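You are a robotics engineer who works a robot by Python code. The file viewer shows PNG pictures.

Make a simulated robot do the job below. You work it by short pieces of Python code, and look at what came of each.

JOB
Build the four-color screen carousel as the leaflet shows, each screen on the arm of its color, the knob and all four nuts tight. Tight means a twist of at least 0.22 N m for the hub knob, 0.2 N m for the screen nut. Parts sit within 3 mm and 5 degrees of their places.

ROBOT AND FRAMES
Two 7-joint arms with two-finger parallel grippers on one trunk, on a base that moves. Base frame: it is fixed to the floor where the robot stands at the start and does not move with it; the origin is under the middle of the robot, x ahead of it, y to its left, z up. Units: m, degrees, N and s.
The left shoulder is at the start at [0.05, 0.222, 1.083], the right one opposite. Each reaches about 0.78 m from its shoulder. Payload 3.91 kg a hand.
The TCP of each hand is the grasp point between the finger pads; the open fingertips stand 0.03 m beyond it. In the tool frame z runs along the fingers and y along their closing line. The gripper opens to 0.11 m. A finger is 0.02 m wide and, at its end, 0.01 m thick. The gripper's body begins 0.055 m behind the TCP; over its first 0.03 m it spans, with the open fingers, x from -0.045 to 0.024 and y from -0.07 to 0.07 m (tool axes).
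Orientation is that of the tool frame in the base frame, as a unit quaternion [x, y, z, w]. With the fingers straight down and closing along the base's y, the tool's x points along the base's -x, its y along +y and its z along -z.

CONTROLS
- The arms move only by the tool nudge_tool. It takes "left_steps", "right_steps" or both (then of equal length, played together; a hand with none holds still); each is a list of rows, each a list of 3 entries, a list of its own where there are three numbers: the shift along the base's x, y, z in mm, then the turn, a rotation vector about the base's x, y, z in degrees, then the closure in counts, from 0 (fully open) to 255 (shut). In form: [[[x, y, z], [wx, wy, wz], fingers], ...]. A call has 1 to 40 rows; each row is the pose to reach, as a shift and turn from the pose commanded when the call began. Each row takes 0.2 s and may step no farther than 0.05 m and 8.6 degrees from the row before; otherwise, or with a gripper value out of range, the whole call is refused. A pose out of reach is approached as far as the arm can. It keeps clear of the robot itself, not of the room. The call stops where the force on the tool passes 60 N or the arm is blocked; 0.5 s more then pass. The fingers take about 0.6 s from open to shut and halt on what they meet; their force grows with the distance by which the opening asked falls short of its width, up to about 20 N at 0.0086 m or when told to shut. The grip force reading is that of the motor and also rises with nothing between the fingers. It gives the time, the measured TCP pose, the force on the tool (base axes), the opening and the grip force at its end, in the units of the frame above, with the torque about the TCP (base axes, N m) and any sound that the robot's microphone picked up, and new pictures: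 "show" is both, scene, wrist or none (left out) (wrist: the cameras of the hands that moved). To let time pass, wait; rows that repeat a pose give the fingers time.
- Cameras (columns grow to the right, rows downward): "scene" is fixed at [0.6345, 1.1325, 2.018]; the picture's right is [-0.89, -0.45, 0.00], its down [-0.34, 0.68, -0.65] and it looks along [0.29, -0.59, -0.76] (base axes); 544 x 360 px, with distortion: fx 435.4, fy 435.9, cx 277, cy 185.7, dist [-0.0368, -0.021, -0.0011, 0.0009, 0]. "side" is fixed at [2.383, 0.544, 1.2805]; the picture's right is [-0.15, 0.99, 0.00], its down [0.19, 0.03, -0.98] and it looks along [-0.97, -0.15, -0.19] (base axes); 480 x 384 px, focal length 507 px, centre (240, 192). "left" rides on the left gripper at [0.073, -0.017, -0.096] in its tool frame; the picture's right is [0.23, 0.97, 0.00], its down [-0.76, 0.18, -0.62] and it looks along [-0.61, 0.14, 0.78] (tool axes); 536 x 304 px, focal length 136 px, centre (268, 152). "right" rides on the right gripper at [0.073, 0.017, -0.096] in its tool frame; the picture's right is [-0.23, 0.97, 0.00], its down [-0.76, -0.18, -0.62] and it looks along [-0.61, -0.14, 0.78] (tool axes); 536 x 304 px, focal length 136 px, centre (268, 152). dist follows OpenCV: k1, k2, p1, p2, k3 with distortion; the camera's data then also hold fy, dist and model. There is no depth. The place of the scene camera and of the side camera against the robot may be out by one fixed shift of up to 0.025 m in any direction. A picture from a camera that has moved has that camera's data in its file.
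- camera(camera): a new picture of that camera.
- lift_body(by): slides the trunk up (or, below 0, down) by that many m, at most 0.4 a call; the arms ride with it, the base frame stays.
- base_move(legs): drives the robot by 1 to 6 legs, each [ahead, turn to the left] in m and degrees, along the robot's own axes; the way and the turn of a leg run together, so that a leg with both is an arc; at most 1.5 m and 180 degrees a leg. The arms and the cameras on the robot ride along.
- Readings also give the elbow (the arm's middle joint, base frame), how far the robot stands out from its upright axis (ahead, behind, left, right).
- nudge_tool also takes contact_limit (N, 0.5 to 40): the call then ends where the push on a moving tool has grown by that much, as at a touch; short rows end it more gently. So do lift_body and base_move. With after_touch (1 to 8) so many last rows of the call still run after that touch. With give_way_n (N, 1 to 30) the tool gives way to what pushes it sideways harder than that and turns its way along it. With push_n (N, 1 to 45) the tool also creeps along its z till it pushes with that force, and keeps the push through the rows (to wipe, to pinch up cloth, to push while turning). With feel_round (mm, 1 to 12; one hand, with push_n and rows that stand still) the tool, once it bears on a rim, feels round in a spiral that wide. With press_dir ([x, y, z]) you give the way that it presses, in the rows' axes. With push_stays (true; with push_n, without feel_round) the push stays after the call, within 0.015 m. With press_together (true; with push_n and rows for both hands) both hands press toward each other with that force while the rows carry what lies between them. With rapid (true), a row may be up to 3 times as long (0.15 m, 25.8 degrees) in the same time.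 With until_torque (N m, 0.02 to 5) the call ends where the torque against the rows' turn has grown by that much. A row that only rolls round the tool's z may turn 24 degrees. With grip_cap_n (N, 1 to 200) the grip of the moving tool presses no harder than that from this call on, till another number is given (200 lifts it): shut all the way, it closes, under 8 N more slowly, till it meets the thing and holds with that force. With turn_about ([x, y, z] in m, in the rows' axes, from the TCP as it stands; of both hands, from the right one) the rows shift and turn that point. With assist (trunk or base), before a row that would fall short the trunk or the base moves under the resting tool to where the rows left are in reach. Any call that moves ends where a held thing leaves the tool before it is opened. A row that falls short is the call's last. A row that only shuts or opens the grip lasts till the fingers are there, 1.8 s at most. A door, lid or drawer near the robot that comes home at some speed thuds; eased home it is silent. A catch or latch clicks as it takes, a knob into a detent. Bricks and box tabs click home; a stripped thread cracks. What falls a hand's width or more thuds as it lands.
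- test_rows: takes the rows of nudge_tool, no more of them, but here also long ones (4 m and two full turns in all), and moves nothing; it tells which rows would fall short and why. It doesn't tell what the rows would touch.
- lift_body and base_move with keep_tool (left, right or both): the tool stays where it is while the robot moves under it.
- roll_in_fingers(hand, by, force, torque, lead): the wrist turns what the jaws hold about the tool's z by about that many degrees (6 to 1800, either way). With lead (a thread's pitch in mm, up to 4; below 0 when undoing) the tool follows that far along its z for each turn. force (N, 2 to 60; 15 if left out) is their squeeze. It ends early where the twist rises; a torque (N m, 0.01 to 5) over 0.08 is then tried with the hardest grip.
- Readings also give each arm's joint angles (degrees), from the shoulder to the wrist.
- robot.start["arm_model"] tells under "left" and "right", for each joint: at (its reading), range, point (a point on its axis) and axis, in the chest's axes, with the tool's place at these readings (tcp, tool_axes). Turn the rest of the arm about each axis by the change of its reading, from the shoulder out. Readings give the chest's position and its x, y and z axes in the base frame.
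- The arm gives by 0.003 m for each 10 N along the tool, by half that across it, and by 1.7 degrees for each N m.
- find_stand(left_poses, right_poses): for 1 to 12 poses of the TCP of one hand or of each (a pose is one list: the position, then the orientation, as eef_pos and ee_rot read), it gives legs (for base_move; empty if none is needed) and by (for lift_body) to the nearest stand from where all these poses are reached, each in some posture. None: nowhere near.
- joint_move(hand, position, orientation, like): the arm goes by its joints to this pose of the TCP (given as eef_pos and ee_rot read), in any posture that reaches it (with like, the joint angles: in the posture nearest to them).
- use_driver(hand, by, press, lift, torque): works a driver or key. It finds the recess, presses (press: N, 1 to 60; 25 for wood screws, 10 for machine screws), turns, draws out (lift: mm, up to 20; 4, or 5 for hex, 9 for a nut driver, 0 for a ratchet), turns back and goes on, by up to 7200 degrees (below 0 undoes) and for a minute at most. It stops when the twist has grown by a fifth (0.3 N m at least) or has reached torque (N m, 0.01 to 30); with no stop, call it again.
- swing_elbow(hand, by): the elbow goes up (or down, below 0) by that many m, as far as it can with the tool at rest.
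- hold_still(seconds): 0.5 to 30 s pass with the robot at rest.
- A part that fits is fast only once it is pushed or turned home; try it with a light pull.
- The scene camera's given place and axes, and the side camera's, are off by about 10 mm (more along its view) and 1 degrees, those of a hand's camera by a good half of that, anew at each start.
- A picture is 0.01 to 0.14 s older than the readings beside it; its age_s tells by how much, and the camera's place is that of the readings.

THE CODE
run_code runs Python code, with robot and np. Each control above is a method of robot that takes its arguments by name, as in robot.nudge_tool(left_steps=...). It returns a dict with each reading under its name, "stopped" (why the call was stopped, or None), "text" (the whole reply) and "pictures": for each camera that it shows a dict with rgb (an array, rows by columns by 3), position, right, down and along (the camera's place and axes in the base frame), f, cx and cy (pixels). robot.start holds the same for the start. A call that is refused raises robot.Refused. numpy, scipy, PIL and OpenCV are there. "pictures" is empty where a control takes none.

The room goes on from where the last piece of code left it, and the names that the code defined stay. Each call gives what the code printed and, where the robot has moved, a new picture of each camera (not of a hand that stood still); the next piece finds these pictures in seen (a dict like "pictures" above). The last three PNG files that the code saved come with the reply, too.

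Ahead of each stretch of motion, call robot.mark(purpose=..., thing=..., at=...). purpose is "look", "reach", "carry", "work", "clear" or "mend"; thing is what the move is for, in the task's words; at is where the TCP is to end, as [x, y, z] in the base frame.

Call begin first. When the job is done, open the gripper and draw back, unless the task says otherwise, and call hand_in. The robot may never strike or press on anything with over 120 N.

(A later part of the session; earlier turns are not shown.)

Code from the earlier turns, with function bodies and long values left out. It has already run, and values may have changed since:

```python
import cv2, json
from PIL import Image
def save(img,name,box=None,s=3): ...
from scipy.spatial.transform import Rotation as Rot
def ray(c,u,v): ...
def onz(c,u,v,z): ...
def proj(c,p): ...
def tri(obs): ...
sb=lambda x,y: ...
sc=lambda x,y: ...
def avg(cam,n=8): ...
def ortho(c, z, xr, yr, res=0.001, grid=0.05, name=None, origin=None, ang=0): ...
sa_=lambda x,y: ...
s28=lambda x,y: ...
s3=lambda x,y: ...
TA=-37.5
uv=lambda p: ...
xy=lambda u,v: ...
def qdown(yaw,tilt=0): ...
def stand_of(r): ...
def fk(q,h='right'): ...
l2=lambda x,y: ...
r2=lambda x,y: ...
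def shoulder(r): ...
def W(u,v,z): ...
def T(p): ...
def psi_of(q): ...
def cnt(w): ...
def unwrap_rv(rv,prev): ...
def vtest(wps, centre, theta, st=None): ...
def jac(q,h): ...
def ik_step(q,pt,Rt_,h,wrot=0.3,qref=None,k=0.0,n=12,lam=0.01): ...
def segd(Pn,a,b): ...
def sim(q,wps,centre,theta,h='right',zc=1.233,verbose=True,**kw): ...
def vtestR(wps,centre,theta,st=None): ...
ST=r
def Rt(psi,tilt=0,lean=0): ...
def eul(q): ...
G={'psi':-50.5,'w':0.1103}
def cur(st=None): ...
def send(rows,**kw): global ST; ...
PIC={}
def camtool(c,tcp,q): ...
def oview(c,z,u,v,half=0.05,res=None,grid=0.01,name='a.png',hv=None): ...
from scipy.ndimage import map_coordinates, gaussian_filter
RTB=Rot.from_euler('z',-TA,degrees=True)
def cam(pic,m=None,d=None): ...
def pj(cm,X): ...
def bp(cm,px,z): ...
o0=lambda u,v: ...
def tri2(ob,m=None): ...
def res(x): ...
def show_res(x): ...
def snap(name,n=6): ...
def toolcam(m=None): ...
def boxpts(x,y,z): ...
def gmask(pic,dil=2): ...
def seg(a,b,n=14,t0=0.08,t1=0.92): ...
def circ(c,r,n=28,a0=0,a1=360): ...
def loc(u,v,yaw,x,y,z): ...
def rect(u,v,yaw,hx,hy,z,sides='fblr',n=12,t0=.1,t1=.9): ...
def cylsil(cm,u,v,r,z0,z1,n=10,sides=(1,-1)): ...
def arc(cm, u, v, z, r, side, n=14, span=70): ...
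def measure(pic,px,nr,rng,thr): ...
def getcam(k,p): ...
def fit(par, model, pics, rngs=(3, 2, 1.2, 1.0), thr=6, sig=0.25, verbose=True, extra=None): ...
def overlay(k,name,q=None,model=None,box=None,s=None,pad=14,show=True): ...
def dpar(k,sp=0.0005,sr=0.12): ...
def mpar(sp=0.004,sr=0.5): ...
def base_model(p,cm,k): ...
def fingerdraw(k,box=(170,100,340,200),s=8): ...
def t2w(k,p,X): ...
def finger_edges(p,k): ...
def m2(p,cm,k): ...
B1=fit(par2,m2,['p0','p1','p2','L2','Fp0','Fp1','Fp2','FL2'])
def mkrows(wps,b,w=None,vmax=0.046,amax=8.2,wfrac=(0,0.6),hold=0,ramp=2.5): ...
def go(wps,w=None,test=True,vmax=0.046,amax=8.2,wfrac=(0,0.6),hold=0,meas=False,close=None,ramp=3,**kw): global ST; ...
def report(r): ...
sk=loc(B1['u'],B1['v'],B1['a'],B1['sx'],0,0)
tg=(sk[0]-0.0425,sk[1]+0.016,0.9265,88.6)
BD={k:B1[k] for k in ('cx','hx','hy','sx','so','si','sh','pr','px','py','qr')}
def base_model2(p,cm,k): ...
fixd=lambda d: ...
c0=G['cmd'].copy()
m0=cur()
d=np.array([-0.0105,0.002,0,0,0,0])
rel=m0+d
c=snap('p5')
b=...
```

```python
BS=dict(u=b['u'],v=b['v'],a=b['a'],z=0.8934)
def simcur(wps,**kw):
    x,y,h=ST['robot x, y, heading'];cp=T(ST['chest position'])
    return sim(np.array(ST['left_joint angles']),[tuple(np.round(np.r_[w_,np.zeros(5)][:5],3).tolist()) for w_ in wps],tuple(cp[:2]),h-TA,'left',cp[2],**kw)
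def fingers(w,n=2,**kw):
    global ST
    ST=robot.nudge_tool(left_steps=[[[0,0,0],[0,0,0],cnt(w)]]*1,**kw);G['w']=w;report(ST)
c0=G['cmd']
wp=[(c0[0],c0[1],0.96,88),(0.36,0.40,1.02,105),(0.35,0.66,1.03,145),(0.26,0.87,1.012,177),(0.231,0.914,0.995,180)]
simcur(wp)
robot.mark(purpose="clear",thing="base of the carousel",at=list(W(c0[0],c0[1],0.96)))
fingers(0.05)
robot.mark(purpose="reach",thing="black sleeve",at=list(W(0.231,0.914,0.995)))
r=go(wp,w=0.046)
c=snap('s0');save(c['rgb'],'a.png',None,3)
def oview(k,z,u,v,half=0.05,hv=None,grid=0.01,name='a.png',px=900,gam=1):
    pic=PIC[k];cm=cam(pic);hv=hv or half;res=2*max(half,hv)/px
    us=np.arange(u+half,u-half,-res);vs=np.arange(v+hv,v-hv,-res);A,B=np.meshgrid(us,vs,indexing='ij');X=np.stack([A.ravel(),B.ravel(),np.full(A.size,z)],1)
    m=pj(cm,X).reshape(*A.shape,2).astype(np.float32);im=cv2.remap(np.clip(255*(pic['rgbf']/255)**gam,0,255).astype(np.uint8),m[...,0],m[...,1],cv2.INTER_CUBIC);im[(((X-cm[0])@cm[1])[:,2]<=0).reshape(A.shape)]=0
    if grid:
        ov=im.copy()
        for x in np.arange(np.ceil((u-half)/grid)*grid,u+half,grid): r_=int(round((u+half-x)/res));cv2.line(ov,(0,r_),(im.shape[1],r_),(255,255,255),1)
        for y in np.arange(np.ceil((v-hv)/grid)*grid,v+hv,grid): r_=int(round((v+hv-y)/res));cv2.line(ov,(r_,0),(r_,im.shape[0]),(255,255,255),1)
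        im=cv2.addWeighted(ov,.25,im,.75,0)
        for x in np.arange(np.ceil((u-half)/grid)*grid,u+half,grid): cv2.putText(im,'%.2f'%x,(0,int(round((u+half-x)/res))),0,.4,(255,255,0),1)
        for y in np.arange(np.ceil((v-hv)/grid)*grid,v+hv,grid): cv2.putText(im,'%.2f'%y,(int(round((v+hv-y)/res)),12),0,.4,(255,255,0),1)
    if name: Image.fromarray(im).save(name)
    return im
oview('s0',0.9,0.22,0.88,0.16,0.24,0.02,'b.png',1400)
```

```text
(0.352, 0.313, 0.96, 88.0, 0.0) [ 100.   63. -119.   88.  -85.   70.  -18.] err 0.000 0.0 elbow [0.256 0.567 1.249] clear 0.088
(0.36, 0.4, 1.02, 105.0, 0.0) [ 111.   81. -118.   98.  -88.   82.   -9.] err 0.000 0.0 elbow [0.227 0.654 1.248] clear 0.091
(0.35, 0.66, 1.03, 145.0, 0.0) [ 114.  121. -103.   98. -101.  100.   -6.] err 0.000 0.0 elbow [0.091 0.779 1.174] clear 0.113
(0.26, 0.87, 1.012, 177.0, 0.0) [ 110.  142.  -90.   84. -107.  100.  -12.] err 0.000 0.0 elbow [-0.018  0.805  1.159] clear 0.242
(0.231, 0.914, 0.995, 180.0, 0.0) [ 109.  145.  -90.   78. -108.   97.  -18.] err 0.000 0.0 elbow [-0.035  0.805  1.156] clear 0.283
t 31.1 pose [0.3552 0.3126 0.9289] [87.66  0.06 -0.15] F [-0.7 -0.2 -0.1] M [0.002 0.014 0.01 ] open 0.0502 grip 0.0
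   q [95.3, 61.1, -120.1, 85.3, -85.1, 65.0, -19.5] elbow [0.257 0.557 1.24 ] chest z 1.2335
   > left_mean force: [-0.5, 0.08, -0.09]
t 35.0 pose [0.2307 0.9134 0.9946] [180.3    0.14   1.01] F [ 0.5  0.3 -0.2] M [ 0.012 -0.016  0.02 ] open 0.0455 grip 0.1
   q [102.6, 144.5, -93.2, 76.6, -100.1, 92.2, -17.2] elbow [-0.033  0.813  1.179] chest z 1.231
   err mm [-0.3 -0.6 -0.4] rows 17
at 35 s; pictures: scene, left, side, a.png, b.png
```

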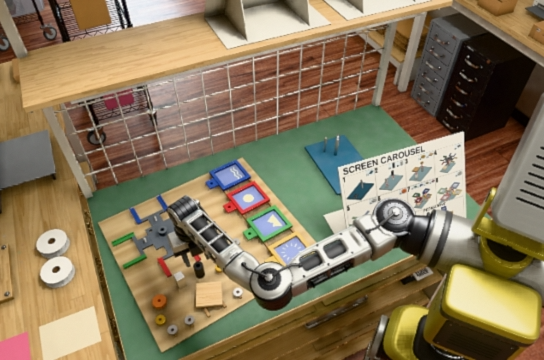

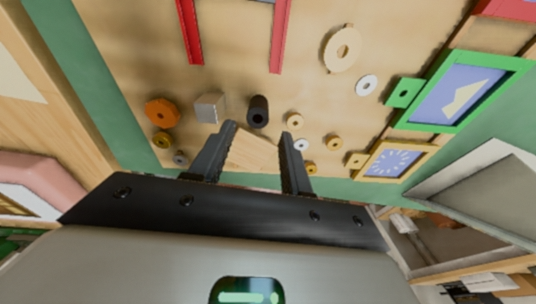

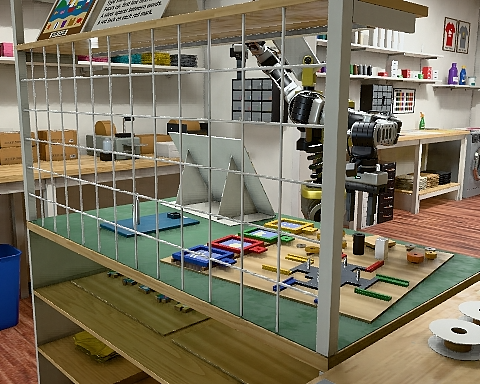

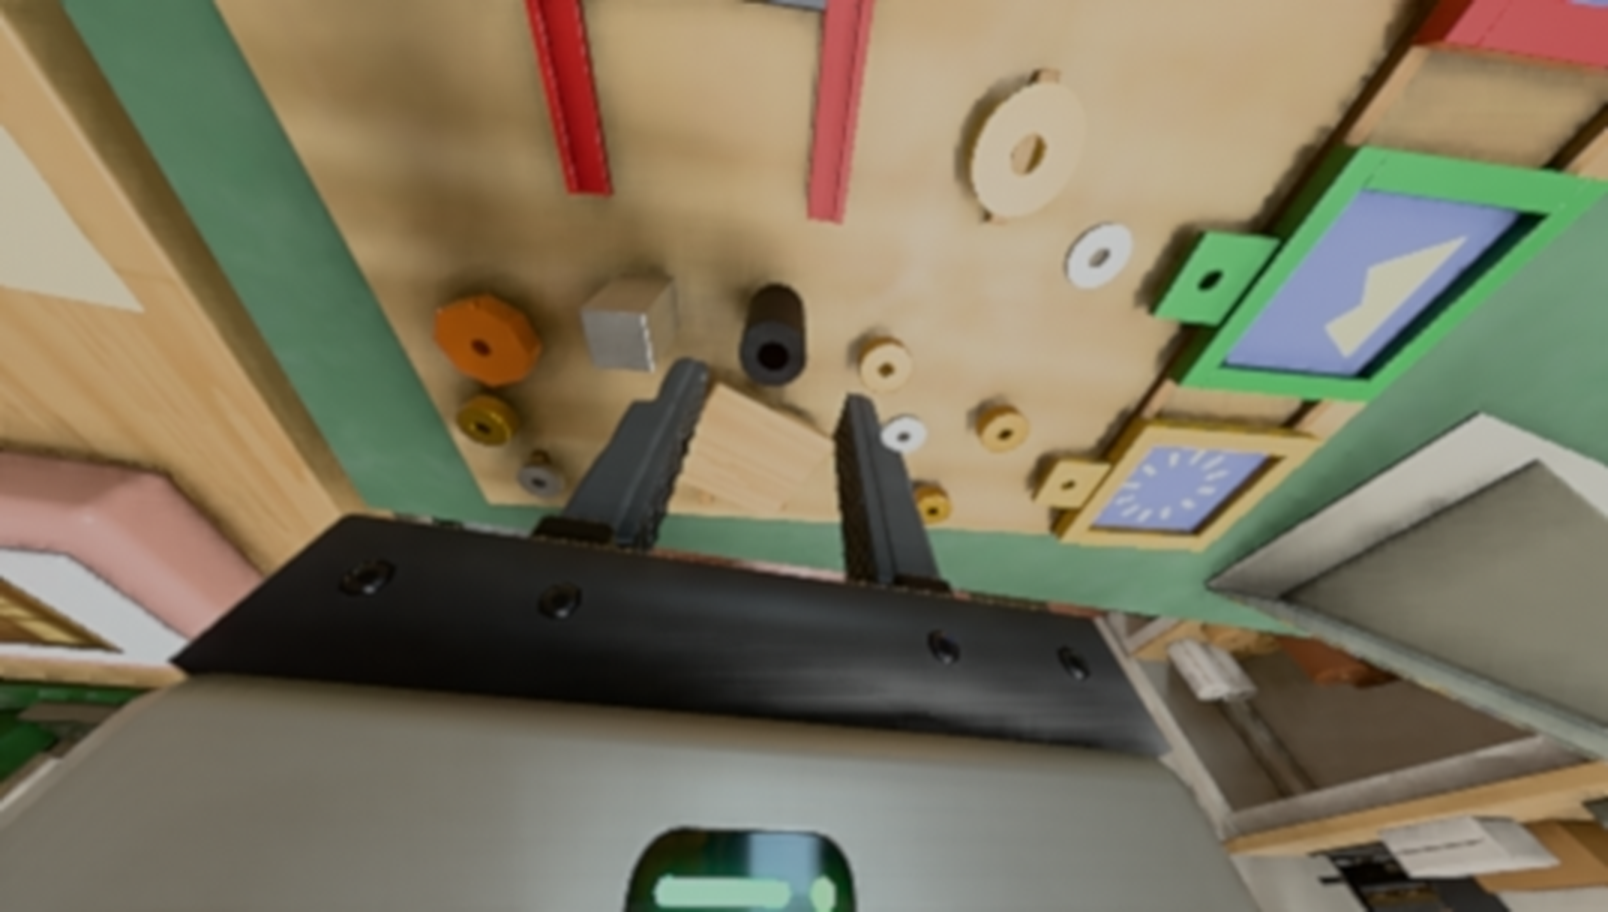

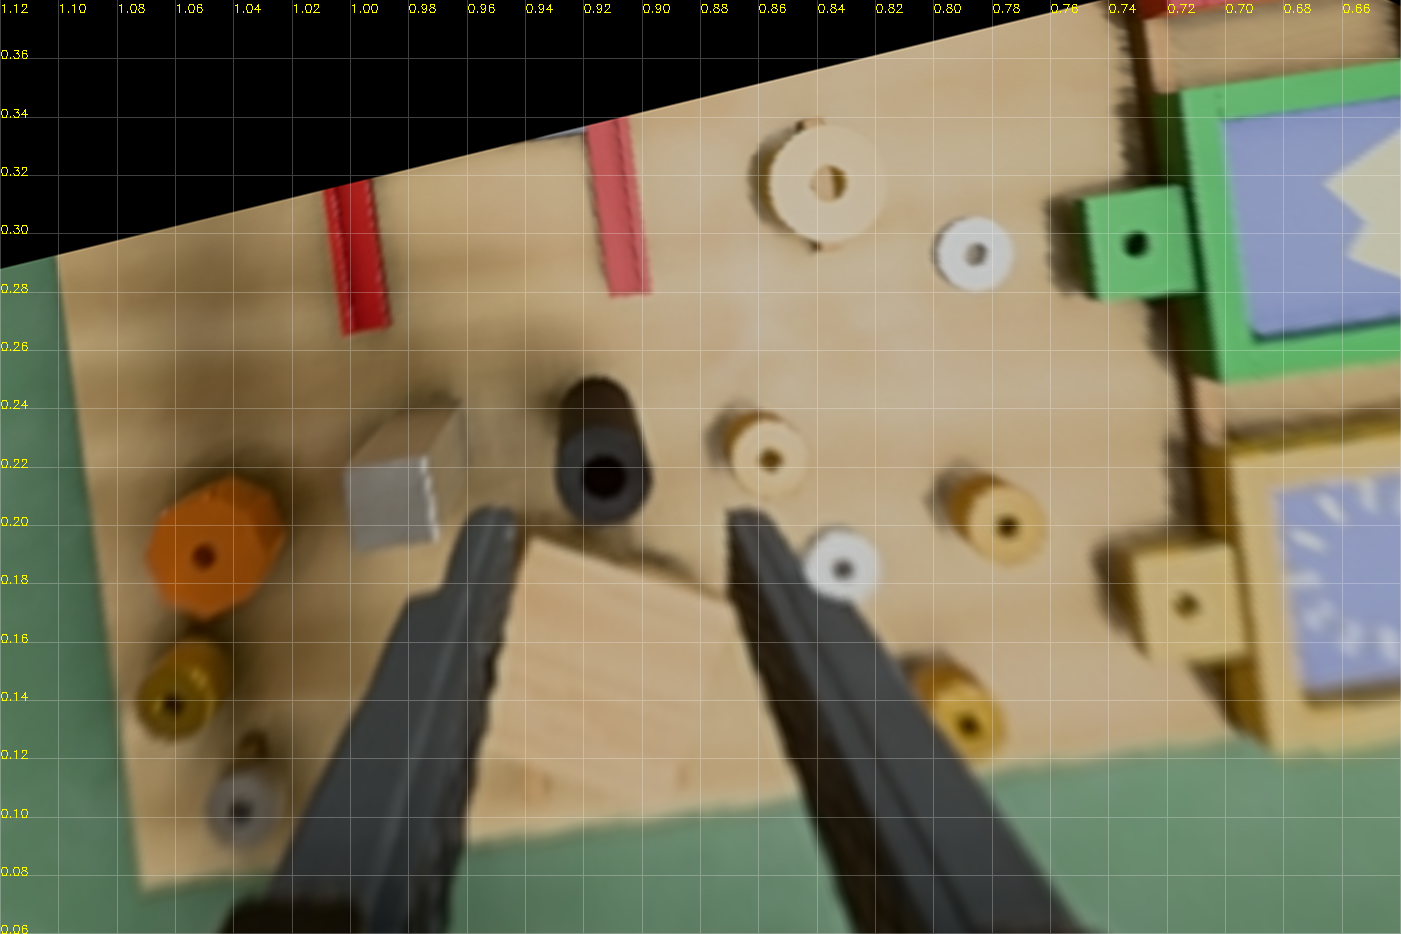

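```python
def board_model(p,cm,k):
    sides={'s0':'fl','p1':'fr','L2':'lb'}.get(k,'f')
    c=(p['bu'],p['bv'],p['ba']);z=p['bz']
    return rect(*c,p['bhx'],p['bhy'],z,sides,40,.02,.98)
for k in ('s0',):
    print([bp(cam(PIC[k]),s3(*a),0.891) for a in [(488,503),(215,0),(1060,535)]])
def ring(p,cm,n,hole=True,side=True,near=True):
    u,v,z,R,h=[p[n+k] for k in ('u','v','z','R','h')]
    E=[arc(cm,u,v,z,R,1,16,80)]
    if near: E.append(arc(cm,u,v,z,R,-1,10,55))
    if hole: E.append(circ((u,v,z),p[n+'r'],14))
    if side: E+=[arc(cm,u,v,z-h,R,-1,10,60)]+cylsil(cm,u,v,R,z-h*.9,z-h*.1,6)
    return E
def rpar(n,u,v,z,R,r,h,sz=0.002,sR=0.001,sh=0.002): return {n+'u':(u,.004),n+'v':(v,.004),n+'z':(z,sz),n+'R':(R,sR),n+'r':(r,.001),n+'h':(h,sh)}
print(bp(cam(PIC['s0']),s3(772,354),0.943))
sl=fit(rpar('',0.2365,0.914,0.943,0.013,0.0065,0.052),lambda p,cm,k:ring(p,cm,''),['s0'],extra=lambda q:np.array([(q['z']-q['h']-0.891)/0.0002]));overlay('s0','a.png')
for n,px in [('gh',[(1211,279),(1243,464),(937,417)]),('yh',[(1070,485),(1417,345),(971,276)]),('knob',[(482,347),None,(1274,400)]),('n3',[(1005,431),(1394,408),(1021,330)]),('w1',[(904,437),(1432,412),(1077,320)]),('hw',[(1100,258),(1262,474),(980,423)])]:
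    ob=[(k,f(*a)) for k,f,a in zip(('s0','p1','L2'),(s3,s3,l2),px) if a];print(n,tri2(ob))
save(PIC['s0']['rgb'],'b.png',(270,10,400,190),6)
```

```text
[array([0.0651, 1.0791, 0.891 ]), array([0.2922, 1.1091, 0.891 ]), array([0.12 , 0.677, 0.891])]
[0.2379 0.9158 0.943 ]
u=0.2352(0.0002)  v=0.9151(0.0001)  z=0.9391(0.0005)  R=0.0133(0.0001)  r=0.0059(0.0001)  h=0.0481(0.0004)
   s0 n 61 / 62 med|e| 0.10 
gh [0.2973 0.7295 0.9   ]
yh [0.1736 0.712  0.8999]
knob [0.1948 1.0437 0.9073]
n3 [0.2011 0.7744 0.8978]
w1 [0.1801 0.825  0.8887]
hw [0.2932 0.7773 0.8901]
at 35 s; pictures: a.png, b.png
```

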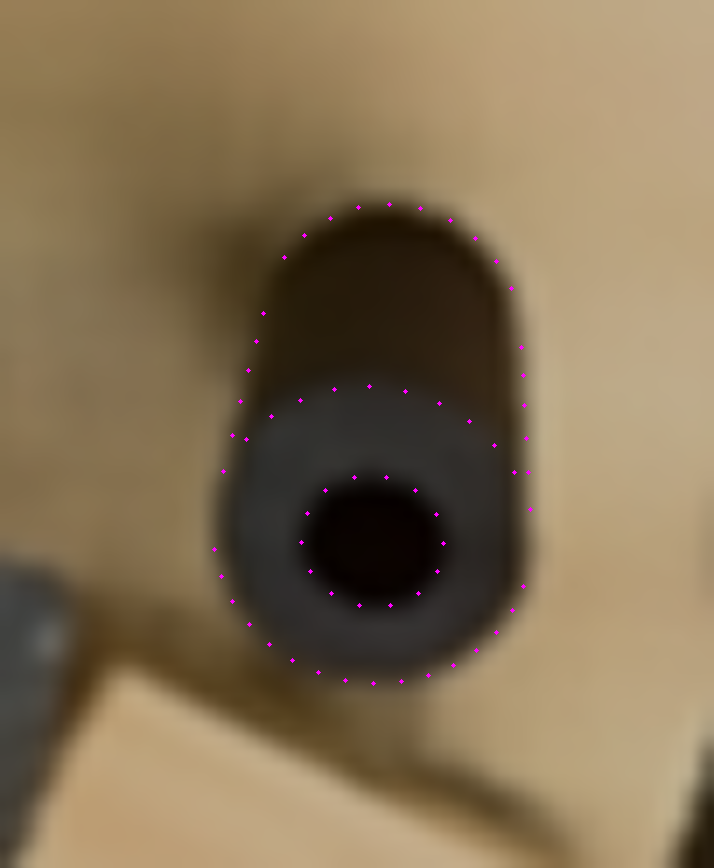

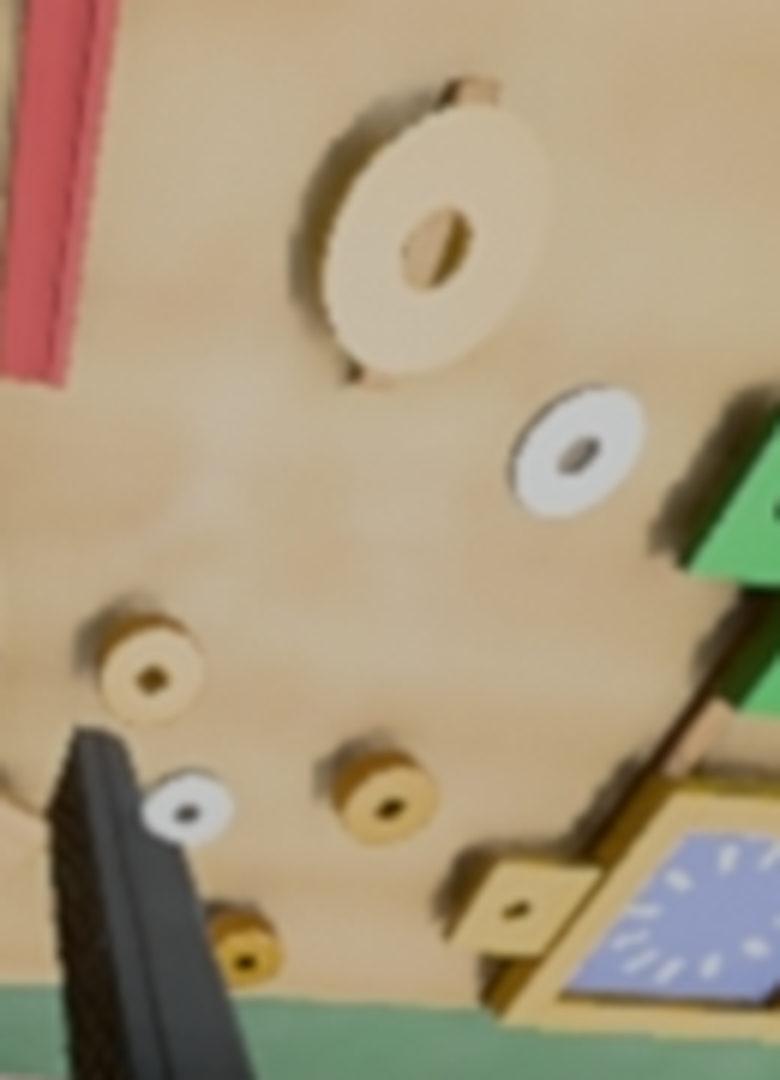

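```python
print(camtool(PIC['s0'],PIC['s0']['tcp'],PIC['s0']['q']))
sl=fit(rpar('',0.234,0.915,0.936,0.0135,0.006,0.049),lambda p,cm,k:ring(p,cm,''),['s0'],extra=lambda q:np.array([(q['z']-q['h']-0.8875)/0.0002]))
robot.mark(purpose="reach",thing="black sleeve",at=list(W(sl['u'],sl['v'],0.944)))
r=go([(sl['u'],sl['v'],0.972,180),(sl['u'],sl['v'],0.944,180)],vmax=0.022,meas=True,close=0.0)
G['cmd']=cur()
c=snap('s1');save(c['rgb'],'a.png',(150,40,400,200),5)
sl1=fit(rpar('',sl['u'],sl['v'],0.936,0.0135,0.006,0.049),lambda p,cm,k:ring(p,cm,'',side=False)+[arc(cm,p['u'],p['v'],p['z']-p['h'],p['R'],-1,10,60)],['s1'],extra=lambda q:np.array([(2*q['R']-ST['left_opening']-0.0005)/0.0001]));overlay('s1','b.png')
```

```text
(array([ 0.0758, -0.0156, -0.0964]), array([-32.5222, -25.9231,  73.7254]))
u=0.2337(0.0002)  v=0.9150(0.0001)  z=0.9359(0.0005)  R=0.0136(0.0001)  r=0.0060(0.0001)  h=0.0484(0.0004)
   s0 n 61 / 62 med|e| 0.08 
t 36.7 pose [0.235  0.9171 0.9437] [179.69   0.33  -0.25] F [ 0.2 -0.4 -0.6] M [ 0.01 -0.03 -0.01] open 0.0266 grip 20.1
   q [107.9, 144.2, -100.5, 73.6, -104.2, 86.3, -18.7] elbow [-0.03   0.808  1.161] chest z 1.2322
   > left_mean force: [-0.02, 0.13, 0.03]
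   err mm [ 1.3  2.1 -0.3] rows 6
u=0.2358(0.0006)  v=0.9174(0.0001)  z=0.9365(0.0008)  R=0.0136(0.0000)  r=0.0064(0.0001)  h=0.0481(0.0008)
   s1 n 32 / 50 med|e| 0.08
at 37 s; pictures: scene, left, side, a.png, b.png
```

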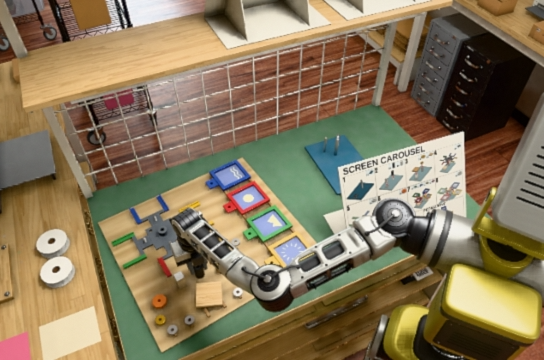

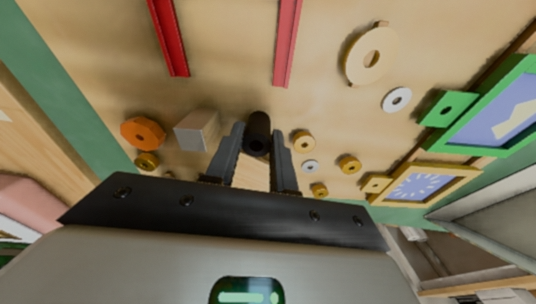

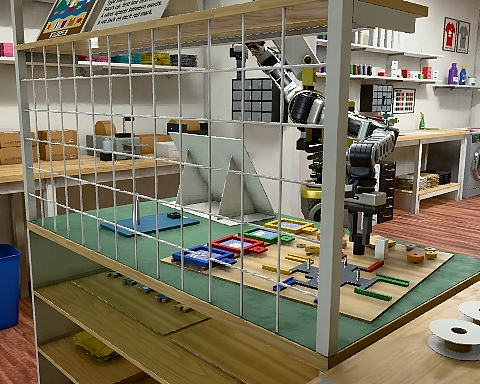

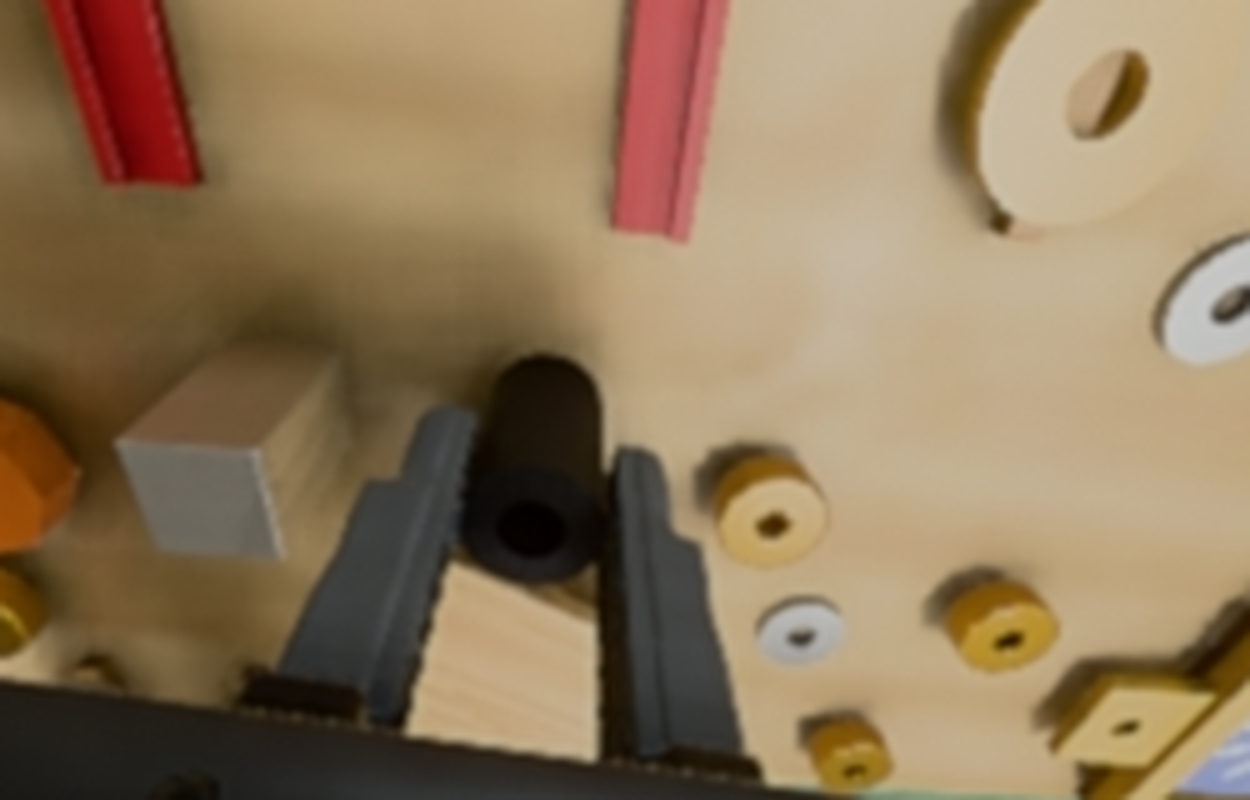

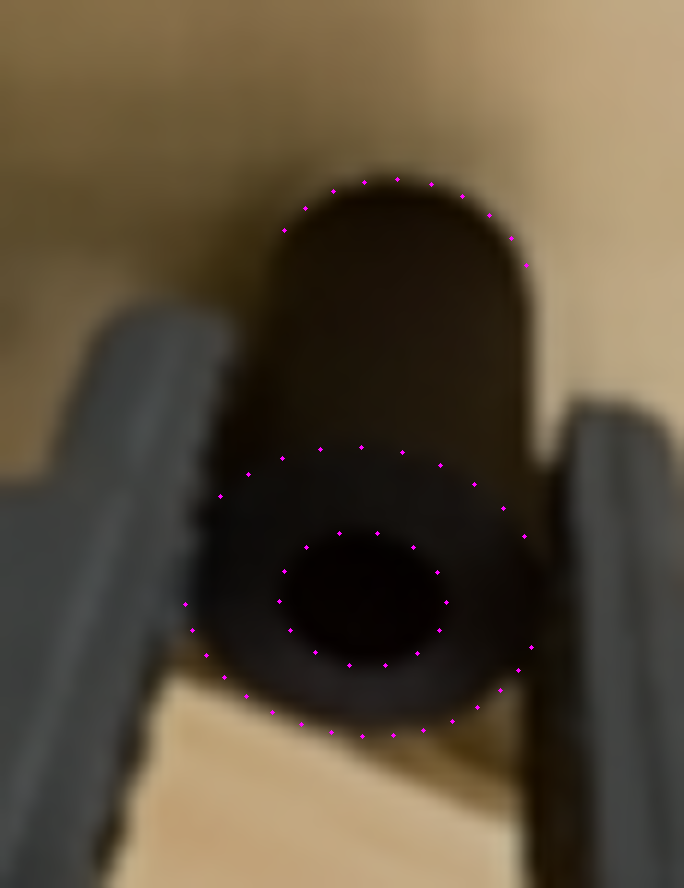

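```python
def top_model(p,cm,k):
    u,v=B1['u'],B1['v']
    return cylsil(cm,u,v,p['tr'],p['zs']+.004,p['zt']-.002,8)+[arc(cm,u,v,p['zt'],p['tr'],1,9,70),arc(cm,u,v,p['zs'],0.006,-1,9,70)]
tp=fit(dict(tr=(.004,.001),zs=(.972,.004),zt=(.989,.004),**dpar('p2')),top_model,['p2'],rngs=(5,3,2,1.2));overlay('p2','b.png')
c0=cur()
wp=[(c0[0]+.002,c0[1]-.002,0.985,180),(0.37,0.64,1.05,180),(0.465,0.39,1.06,180),(BS['u'],BS['v'],1.056,180)]
simcur(wp)
robot.mark(purpose="carry",thing="black sleeve",at=list(W(BS['u'],BS['v'],0.95)))
r=go(wp,ramp=4)
c=snap('s2');save(c['rgb'],'a.png',(130,20,400,200),5);print(camtool(c,c['tcp'],c['q']))
```

```text
tr=0.0040(0.0000)  zs=0.9700(0.0007)  zt=0.9885(0.0006)
   p2 n 32 / 34 med|e| 0.14 [np.float64(-0.17), np.float64(0.2), np.float64(0.04), np.float64(-0.01), np.float64(-0.01), np.float64(0.03)]
(0.237, 0.915, 0.985, 180.0, 0.0) [ 104.  144.  -95.   76. -102.   91.  -17.] err 0.000 0.0 elbow [-0.032  0.81   1.175] clear 0.281
(0.37, 0.64, 1.05, 180.0, 0.0) [108. 114. -98.  95. -97.  99.  31.] err 0.000 0.0 elbow [0.117 0.771 1.196] clear 0.229
(0.465, 0.39, 1.06, 180.0, 0.0) [ 103.   67. -107.   64.  -83.   88.   47.] err 0.000 0.0 elbow [0.253 0.586 1.257] clear 0.146
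(0.488, 0.305, 1.056, 180.0, 0.0) [  97.   47. -106.   39.  -79.   88.   41.] err 0.000 0.0 elbow [0.259 0.481 1.254] clear 0.108
t 40.8 pose [0.4874 0.3019 1.0559] [180.16  -0.11  -0.04] F [ 1.  -0.2 -0.2] M [ 0.028 -0.004  0.03 ] open 0.0266 grip 20.3
   q [95.0, 45.9, -100.8, 36.8, -82.2, 88.4, 41.0] elbow [0.254 0.474 1.252] chest z 1.2358
   err mm [-0.8 -3.1 -0.1] rows 18
(array([ 0.0742, -0.0166, -0.0945]), array([-32.561 , -25.7324,  73.7996]))
at 41 s; pictures: scene, left, side, b.png, a.png
```

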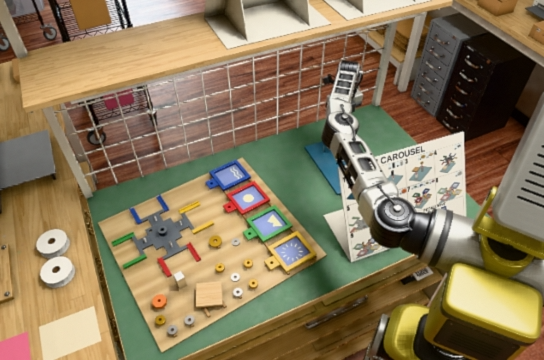

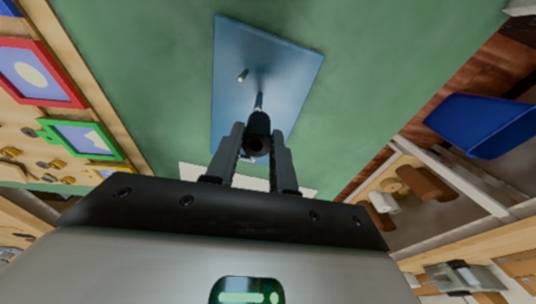

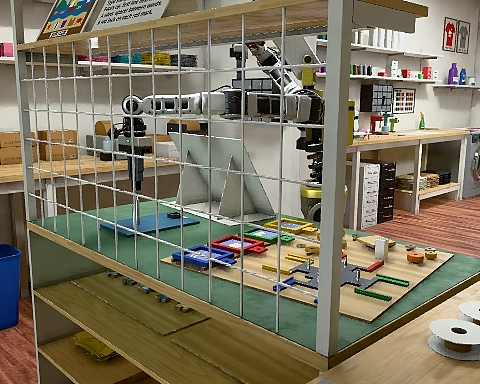

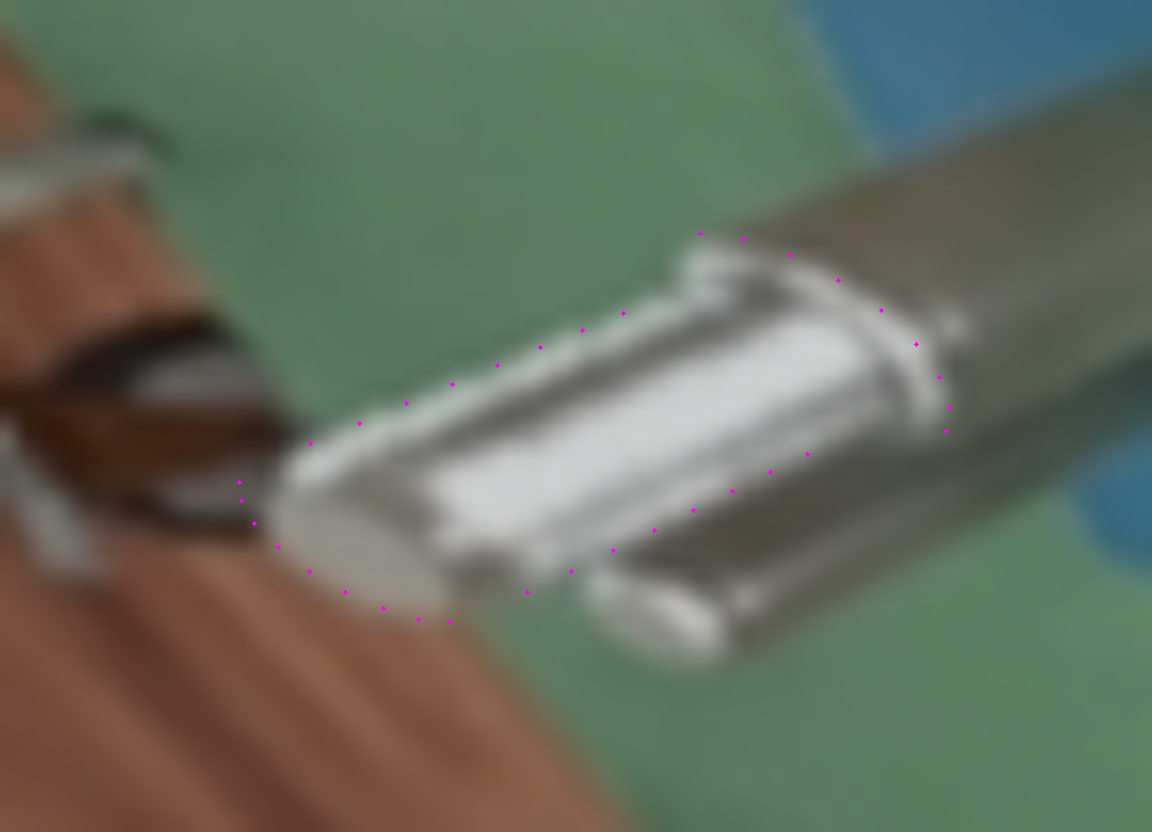

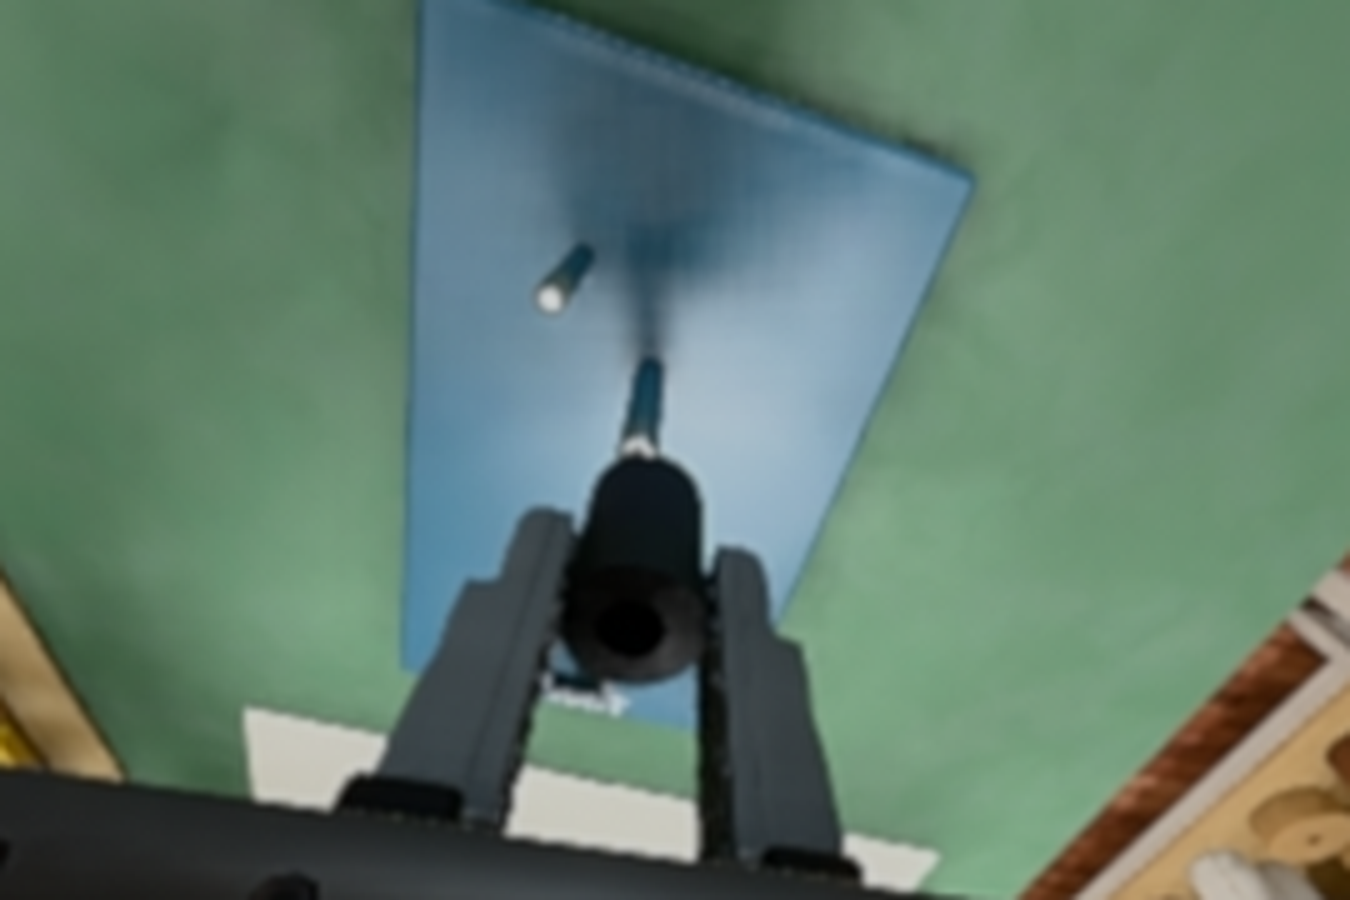

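```python
def hide(k,X,dil=2):
    pic=PIC[k]
    if 'sm' not in pic: pic['sm']=gaussian_filter(pic['rgbf'],(0.5,0.5,0));pic['mask']=gmask(pic)
    M=np.zeros((304,536),np.uint8);cv2.fillConvexPoly(M,cv2.convexHull(np.round(pj(cam(pic),X)).astype(np.int32)),1)
    pic['mask']=pic['mask']|(cv2.dilate(M,np.ones((2*dil+1,2*dil+1),np.uint8))>0)
def twin(k,k2):
    f={a:b for a,b in PIC[k].items() if a not in('mask','sides')};f['sm']=gaussian_filter(f['rgbf'],(0.5,0.5,0));f['mask']=gmask(f,1);PIC[k2]=f
def truepose(k,q):
    d=np.array([q[k+'d%d'%i] for i in range(6)]);pic=PIC[k]
    R=RTB.inv()*Rot.from_rotvec(d[3:])*RTB*Rot.from_quat(pic['q']);e=eul(R.as_quat());e[0]+=360*np.round((G['psi']-e[0])/360)
    return np.r_[T(pic['tcp'])+d[:3],e]
def tooloff(k,X): return (RTB*Rot.from_quat(PIC[k]['q'])).inv().apply(np.array(X)-T(PIC[k]['tcp']))
def RtT(e): return RTB*Rt(*e)
twin('s2','s2h');t=cur()
hs=fit(rpar('',t[0]+.0008,t[1]+.0003,t[2]-.0072,0.0136,0.0063,0.0483,sR=0.0001,sh=0.0005),lambda p,cm,k:ring(p,cm,'',side=False)+[arc(cm,p['u'],p['v'],p['z']-p['h'],p['R'],-1,10,70)]+cylsil(cm,p['u'],p['v'],p['R'],p['z']-.046,p['z']-.03,6),['s2h'],extra=lambda q:np.array([(q['z']-q['h']-(t[2]-0.0559))/0.0004]));overlay('s2h','a.png')
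off=tooloff('s2h',[hs['u'],hs['v'],hs['z']-hs['h']]);print('off',off*1000)
hide('s2',np.vstack([circ((hs['u'],hs['v'],hs['z']),.014)[0],circ((hs['u'],hs['v'],hs['z']-hs['h']),.014)[0]]))
def base_model3(p,cm,k):
    E=base_model2(p,cm,k);c=loc(p['u'],p['v'],p['a'],p['px'],p['py'],p['z'])
    return E+[arc(cm,c[0],c[1],c[2],p['qr'],-1,5)]
q=fit({**fixd(BS),**fixd(BD),**dpar('s2',.003,.3)},base_model3,['s2']);overlay('s2','b.png')
tp_=truepose('s2',q);print(tp_,'reading',t)
print('sleeve foot rel. post mm',((tp_[:3]+RtT(tp_[3:]).apply(off))[:2]-[BS['u'],BS['v']])*1000)
```

```text
u=0.4881(0.0002)  v=0.3022(0.0001)  z=1.0482(0.0003)  R=0.0135(0.0001)  r=0.0063(0.0001)  h=0.0483(0.0003)
   s2h n 41 / 62 med|e| 0.08 
off [ 0.5874 -0.2826 55.9655]

   s2 n 122 / 212 med|e| 0.16 [np.float64(0.2), np.float64(-0.34), np.float64(2.9), np.float64(-0.16), np.float64(0.39), np.float64(-0.42)]
[  0.4876   0.3016   1.0588 179.7381   0.2812   0.1199] reading [  0.4874   0.3019   1.0559 180.1588  -0.1086  -0.0367]
sleeve foot rel. post mm [-0.2646 -3.2781]
at 41 s; pictures: a.png, b.png
```

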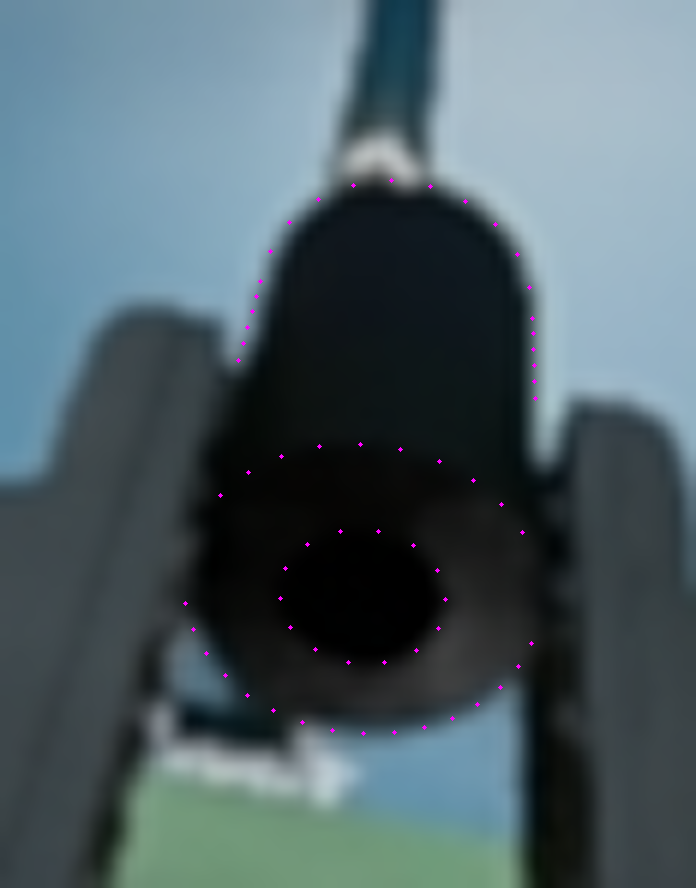

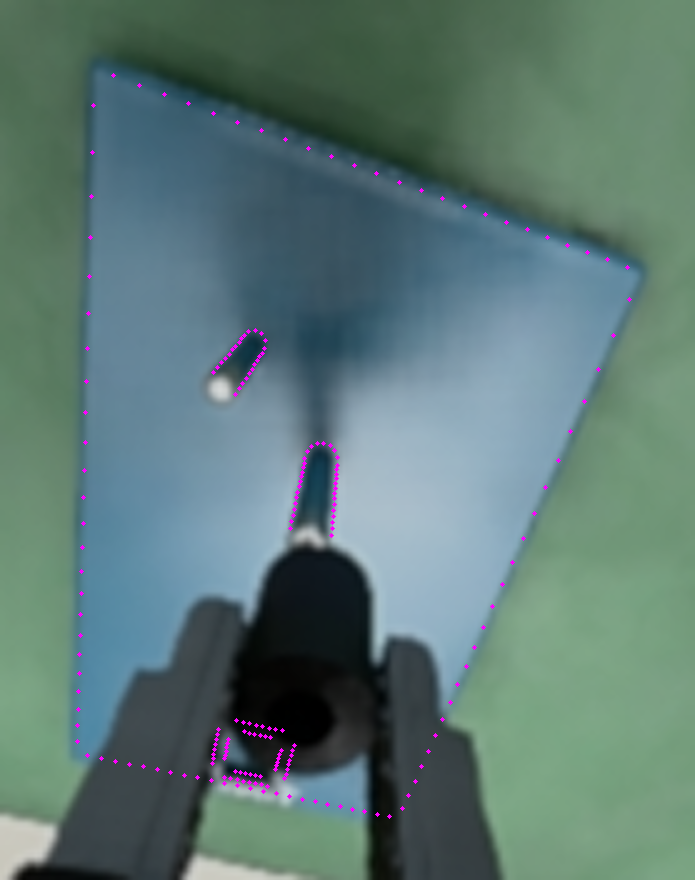

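```python
def posts_model(p,cm,k):
    u,v,a,z=p['u'],p['v'],p['a'],p['z']
    E=cylsil(cm,u,v,p['pr'],z+.004,z+.07,14)+[arc(cm,u,v,z,p['pr'],-1,7)]
    c=loc(u,v,a,p['px'],p['py'],z);return E+cylsil(cm,c[0],c[1],p['qr'],z+.004,z+.065,10)+[arc(cm,c[0],c[1],c[2],p['qr'],-1,5)]
q2=fit({**fixd(BS),**fixd(BD),**dpar('s2',.002,.2)},posts_model,['s2'])
tp2=truepose('s2',q2);print('rel mm',((tp2[:3]+RtT(tp2[3:]).apply(off))[:2]-[BS['u'],BS['v']])*1000)
save(PIC['p0']['rgb'],'a.png',(180,0,536,140),4)
pTL=tri2([('L2',l2(617,339)),('L1',(291,196))]);print('leaflet TL',pTL)
for z in (1.135,1.145,1.155): print(z,bp(cam(PIC['L2']),l2(617,339),z),bp(cam(PIC['p0']),(237.5,118.5),z))
print(tri2([('L1',(217,131)),('p0',(237.5,118.5))]))
Dn=avg('side',4);save(Dn['rgb'],'b.png',(100,70,340,190),6)
simcur([(BS['u'],BS['v'],0.99,180),(BS['u'],BS['v'],0.949,180)])
```

```text
s2 n 57 / 60 med|e| 0.25 [np.float64(-0.12), np.float64(-1.09), np.float64(-0.79), np.float64(0.0), np.float64(-0.04), np.float64(-0.01)]
rel mm [-0.1708 -3.8785]
leaflet TL [0.1998 0.4948 1.1547]
1.135 [0.233 0.48  1.135] [0.1979 0.0618 1.135 ]
1.145 [0.23  0.483 1.145] [0.1956 0.0665 1.145 ]
1.155 [0.2269 0.4859 1.155 ] [0.1933 0.0713 1.155 ]
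[0.1603 0.11   1.1926]
(0.488, 0.305, 0.99, 180.0, 0.0) [  87.   46. -101.   36.  -81.   81.   40.] err 0.000 0.0 elbow [0.257 0.473 1.221] clear 0.078
(0.488, 0.305, 0.949, 180.0, 0.0) [  82.   43. -100.   31.  -80.   77.   38.] err 0.000 0.0 elbow [0.253 0.462 1.2  ] clear 0.057
at 41 s; pictures: a.png, b.png
```

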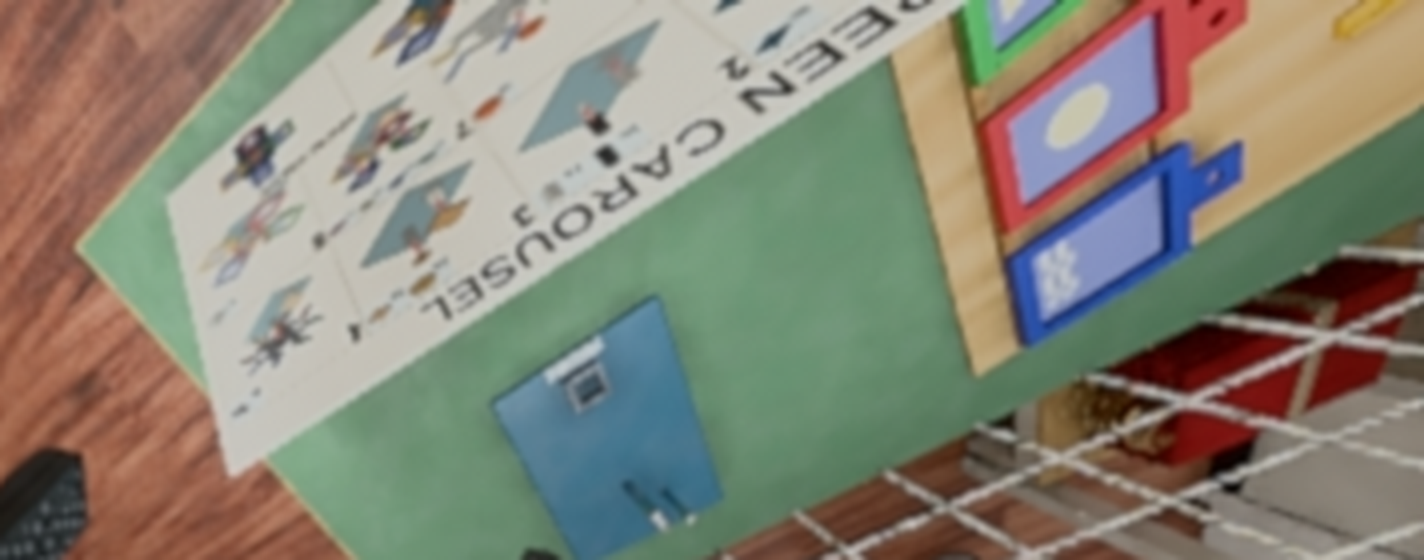

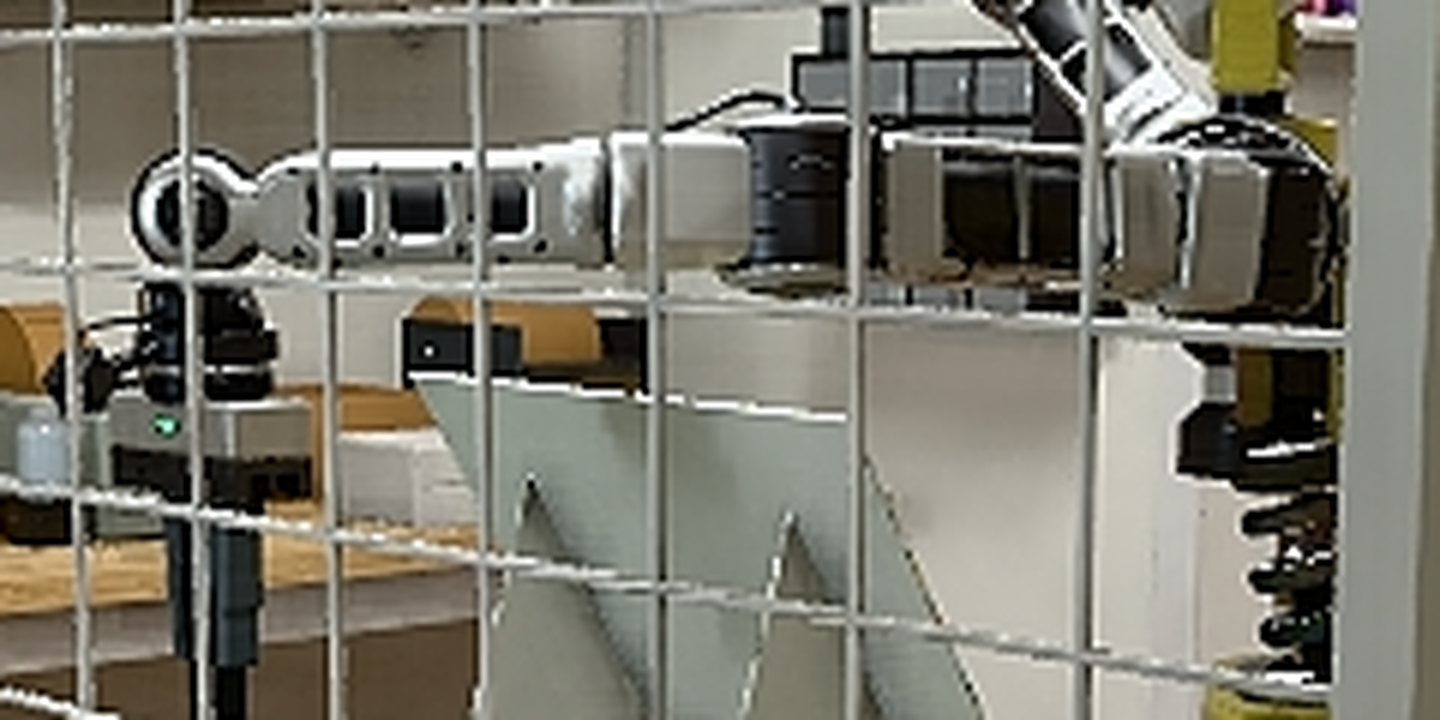

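```python
robot.mark(purpose="carry",thing="black sleeve",at=list(W(BS['u'],BS['v'],0.95)))
ST=robot.swing_elbow(hand='left',by=0.045);report(ST)
LA=np.array([0.231,0.483,1.143]);LB=np.array([0.196,0.066,1.143]);LD=np.array([0.082,0.492,0.885])-LA
LP=np.array([LA+(LB-LA)*a+LD*b for a in np.linspace(0,1,42) for b in np.linspace(0,1,16)])
simcur([(BS['u'],BS['v'],0.949,180),(BS['u'],BS['v'],1.03,180),(0.37,0.64,1.04,180),(0.23,0.97,1.0,187),(0.23,0.97,0.945,187)])
c=snap('s3');t=cur()
hide('s3',t2w('s3',{},np.vstack([circ(off,.014)[0],circ(off-[0,0,.048],.014)[0]])))
def relpost(k,off,model=base_model3,sp=.003,sr=.3):
    q=fit({**fixd(BS),**fixd(BD),**dpar(k,sp,sr)},model,[k]);tp_=truepose(k,q);f=tp_[:3]+RtT(tp_[3:]).apply(off)
    print('   true',tp_.round(4),'foot rel post mm',((f[:2]-[BS['u'],BS['v']])*1000).round(2),'z',f[2].round(4));return tp_,f
relpost('s3',off);relpost('s3',off,posts_model,.002,.2)
Dn=avg('side',4);save(Dn['rgb'],'b.png',(100,70,340,190),6)
```

```text
t 42.2 pose [0.4881 0.303  1.0575] [180.16  -0.04   0.11] F [-0.3  0.1  0.1] M [ 0.044  0.008 -0.03 ] open 0.0266 grip 20.5
   q [108.3, 39.4, -145.9, 36.4, -45.4, 78.0, 35.4] elbow [0.248 0.457 1.291] chest z 1.2328
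(0.488, 0.305, 0.949, 180.0, 0.0) [  93.   38. -143.   31.  -42.   69.   32.] err 0.000 0.0 elbow [0.25  0.441 1.23 ] clear 0.087
(0.488, 0.305, 1.03, 180.0, 0.0) [ 106.   40. -146.   37.  -45.   75.   35.] err 0.000 0.0 elbow [0.25  0.456 1.281] clear 0.101
(0.37, 0.64, 1.04, 180.0, 0.0) [ 143.  119. -115.   94. -113.  113.   26.] err 0.000 0.0 elbow [0.122 0.743 1.124] clear 0.144
(0.23, 0.97, 1.0, 187.0, 0.0) [ 118.  139.  -80.   59. -123.  102.  -27.] err 0.000 0.0 elbow [0.005 0.796 1.139] clear 0.216
(0.23, 0.97, 0.945, 187.0, 0.0) [ 123.  140.  -86.   56. -125.   96.  -29.] err 0.000 0.0 elbow [0.007 0.788 1.117] clear 0.273

   s3 n 121 / 212 med|e| 0.17 [np.float64(0.21), np.float64(-1.0), np.float64(2.18), np.float64(-0.09), np.float64(0.3), np.float64(-0.4)]
   true [  0.4884   0.302    1.0597 179.758    0.2603   0.197 ] foot rel post mm [ 0.47 -2.97] z 1.0037

   s3 n 56 / 60 med|e| 0.20 [np.float64(0.1), np.float64(-1.6), np.float64(-1.88), np.float64(-0.01), np.float64(-0.09), np.float64(-0.02)]
   true [  0.4882   0.3014   1.0556 180.1351  -0.1259   0.1162] foot rel post mm [ 0.74 -3.48] z 0.9997
at 42 s; pictures: scene, side, b.png
```

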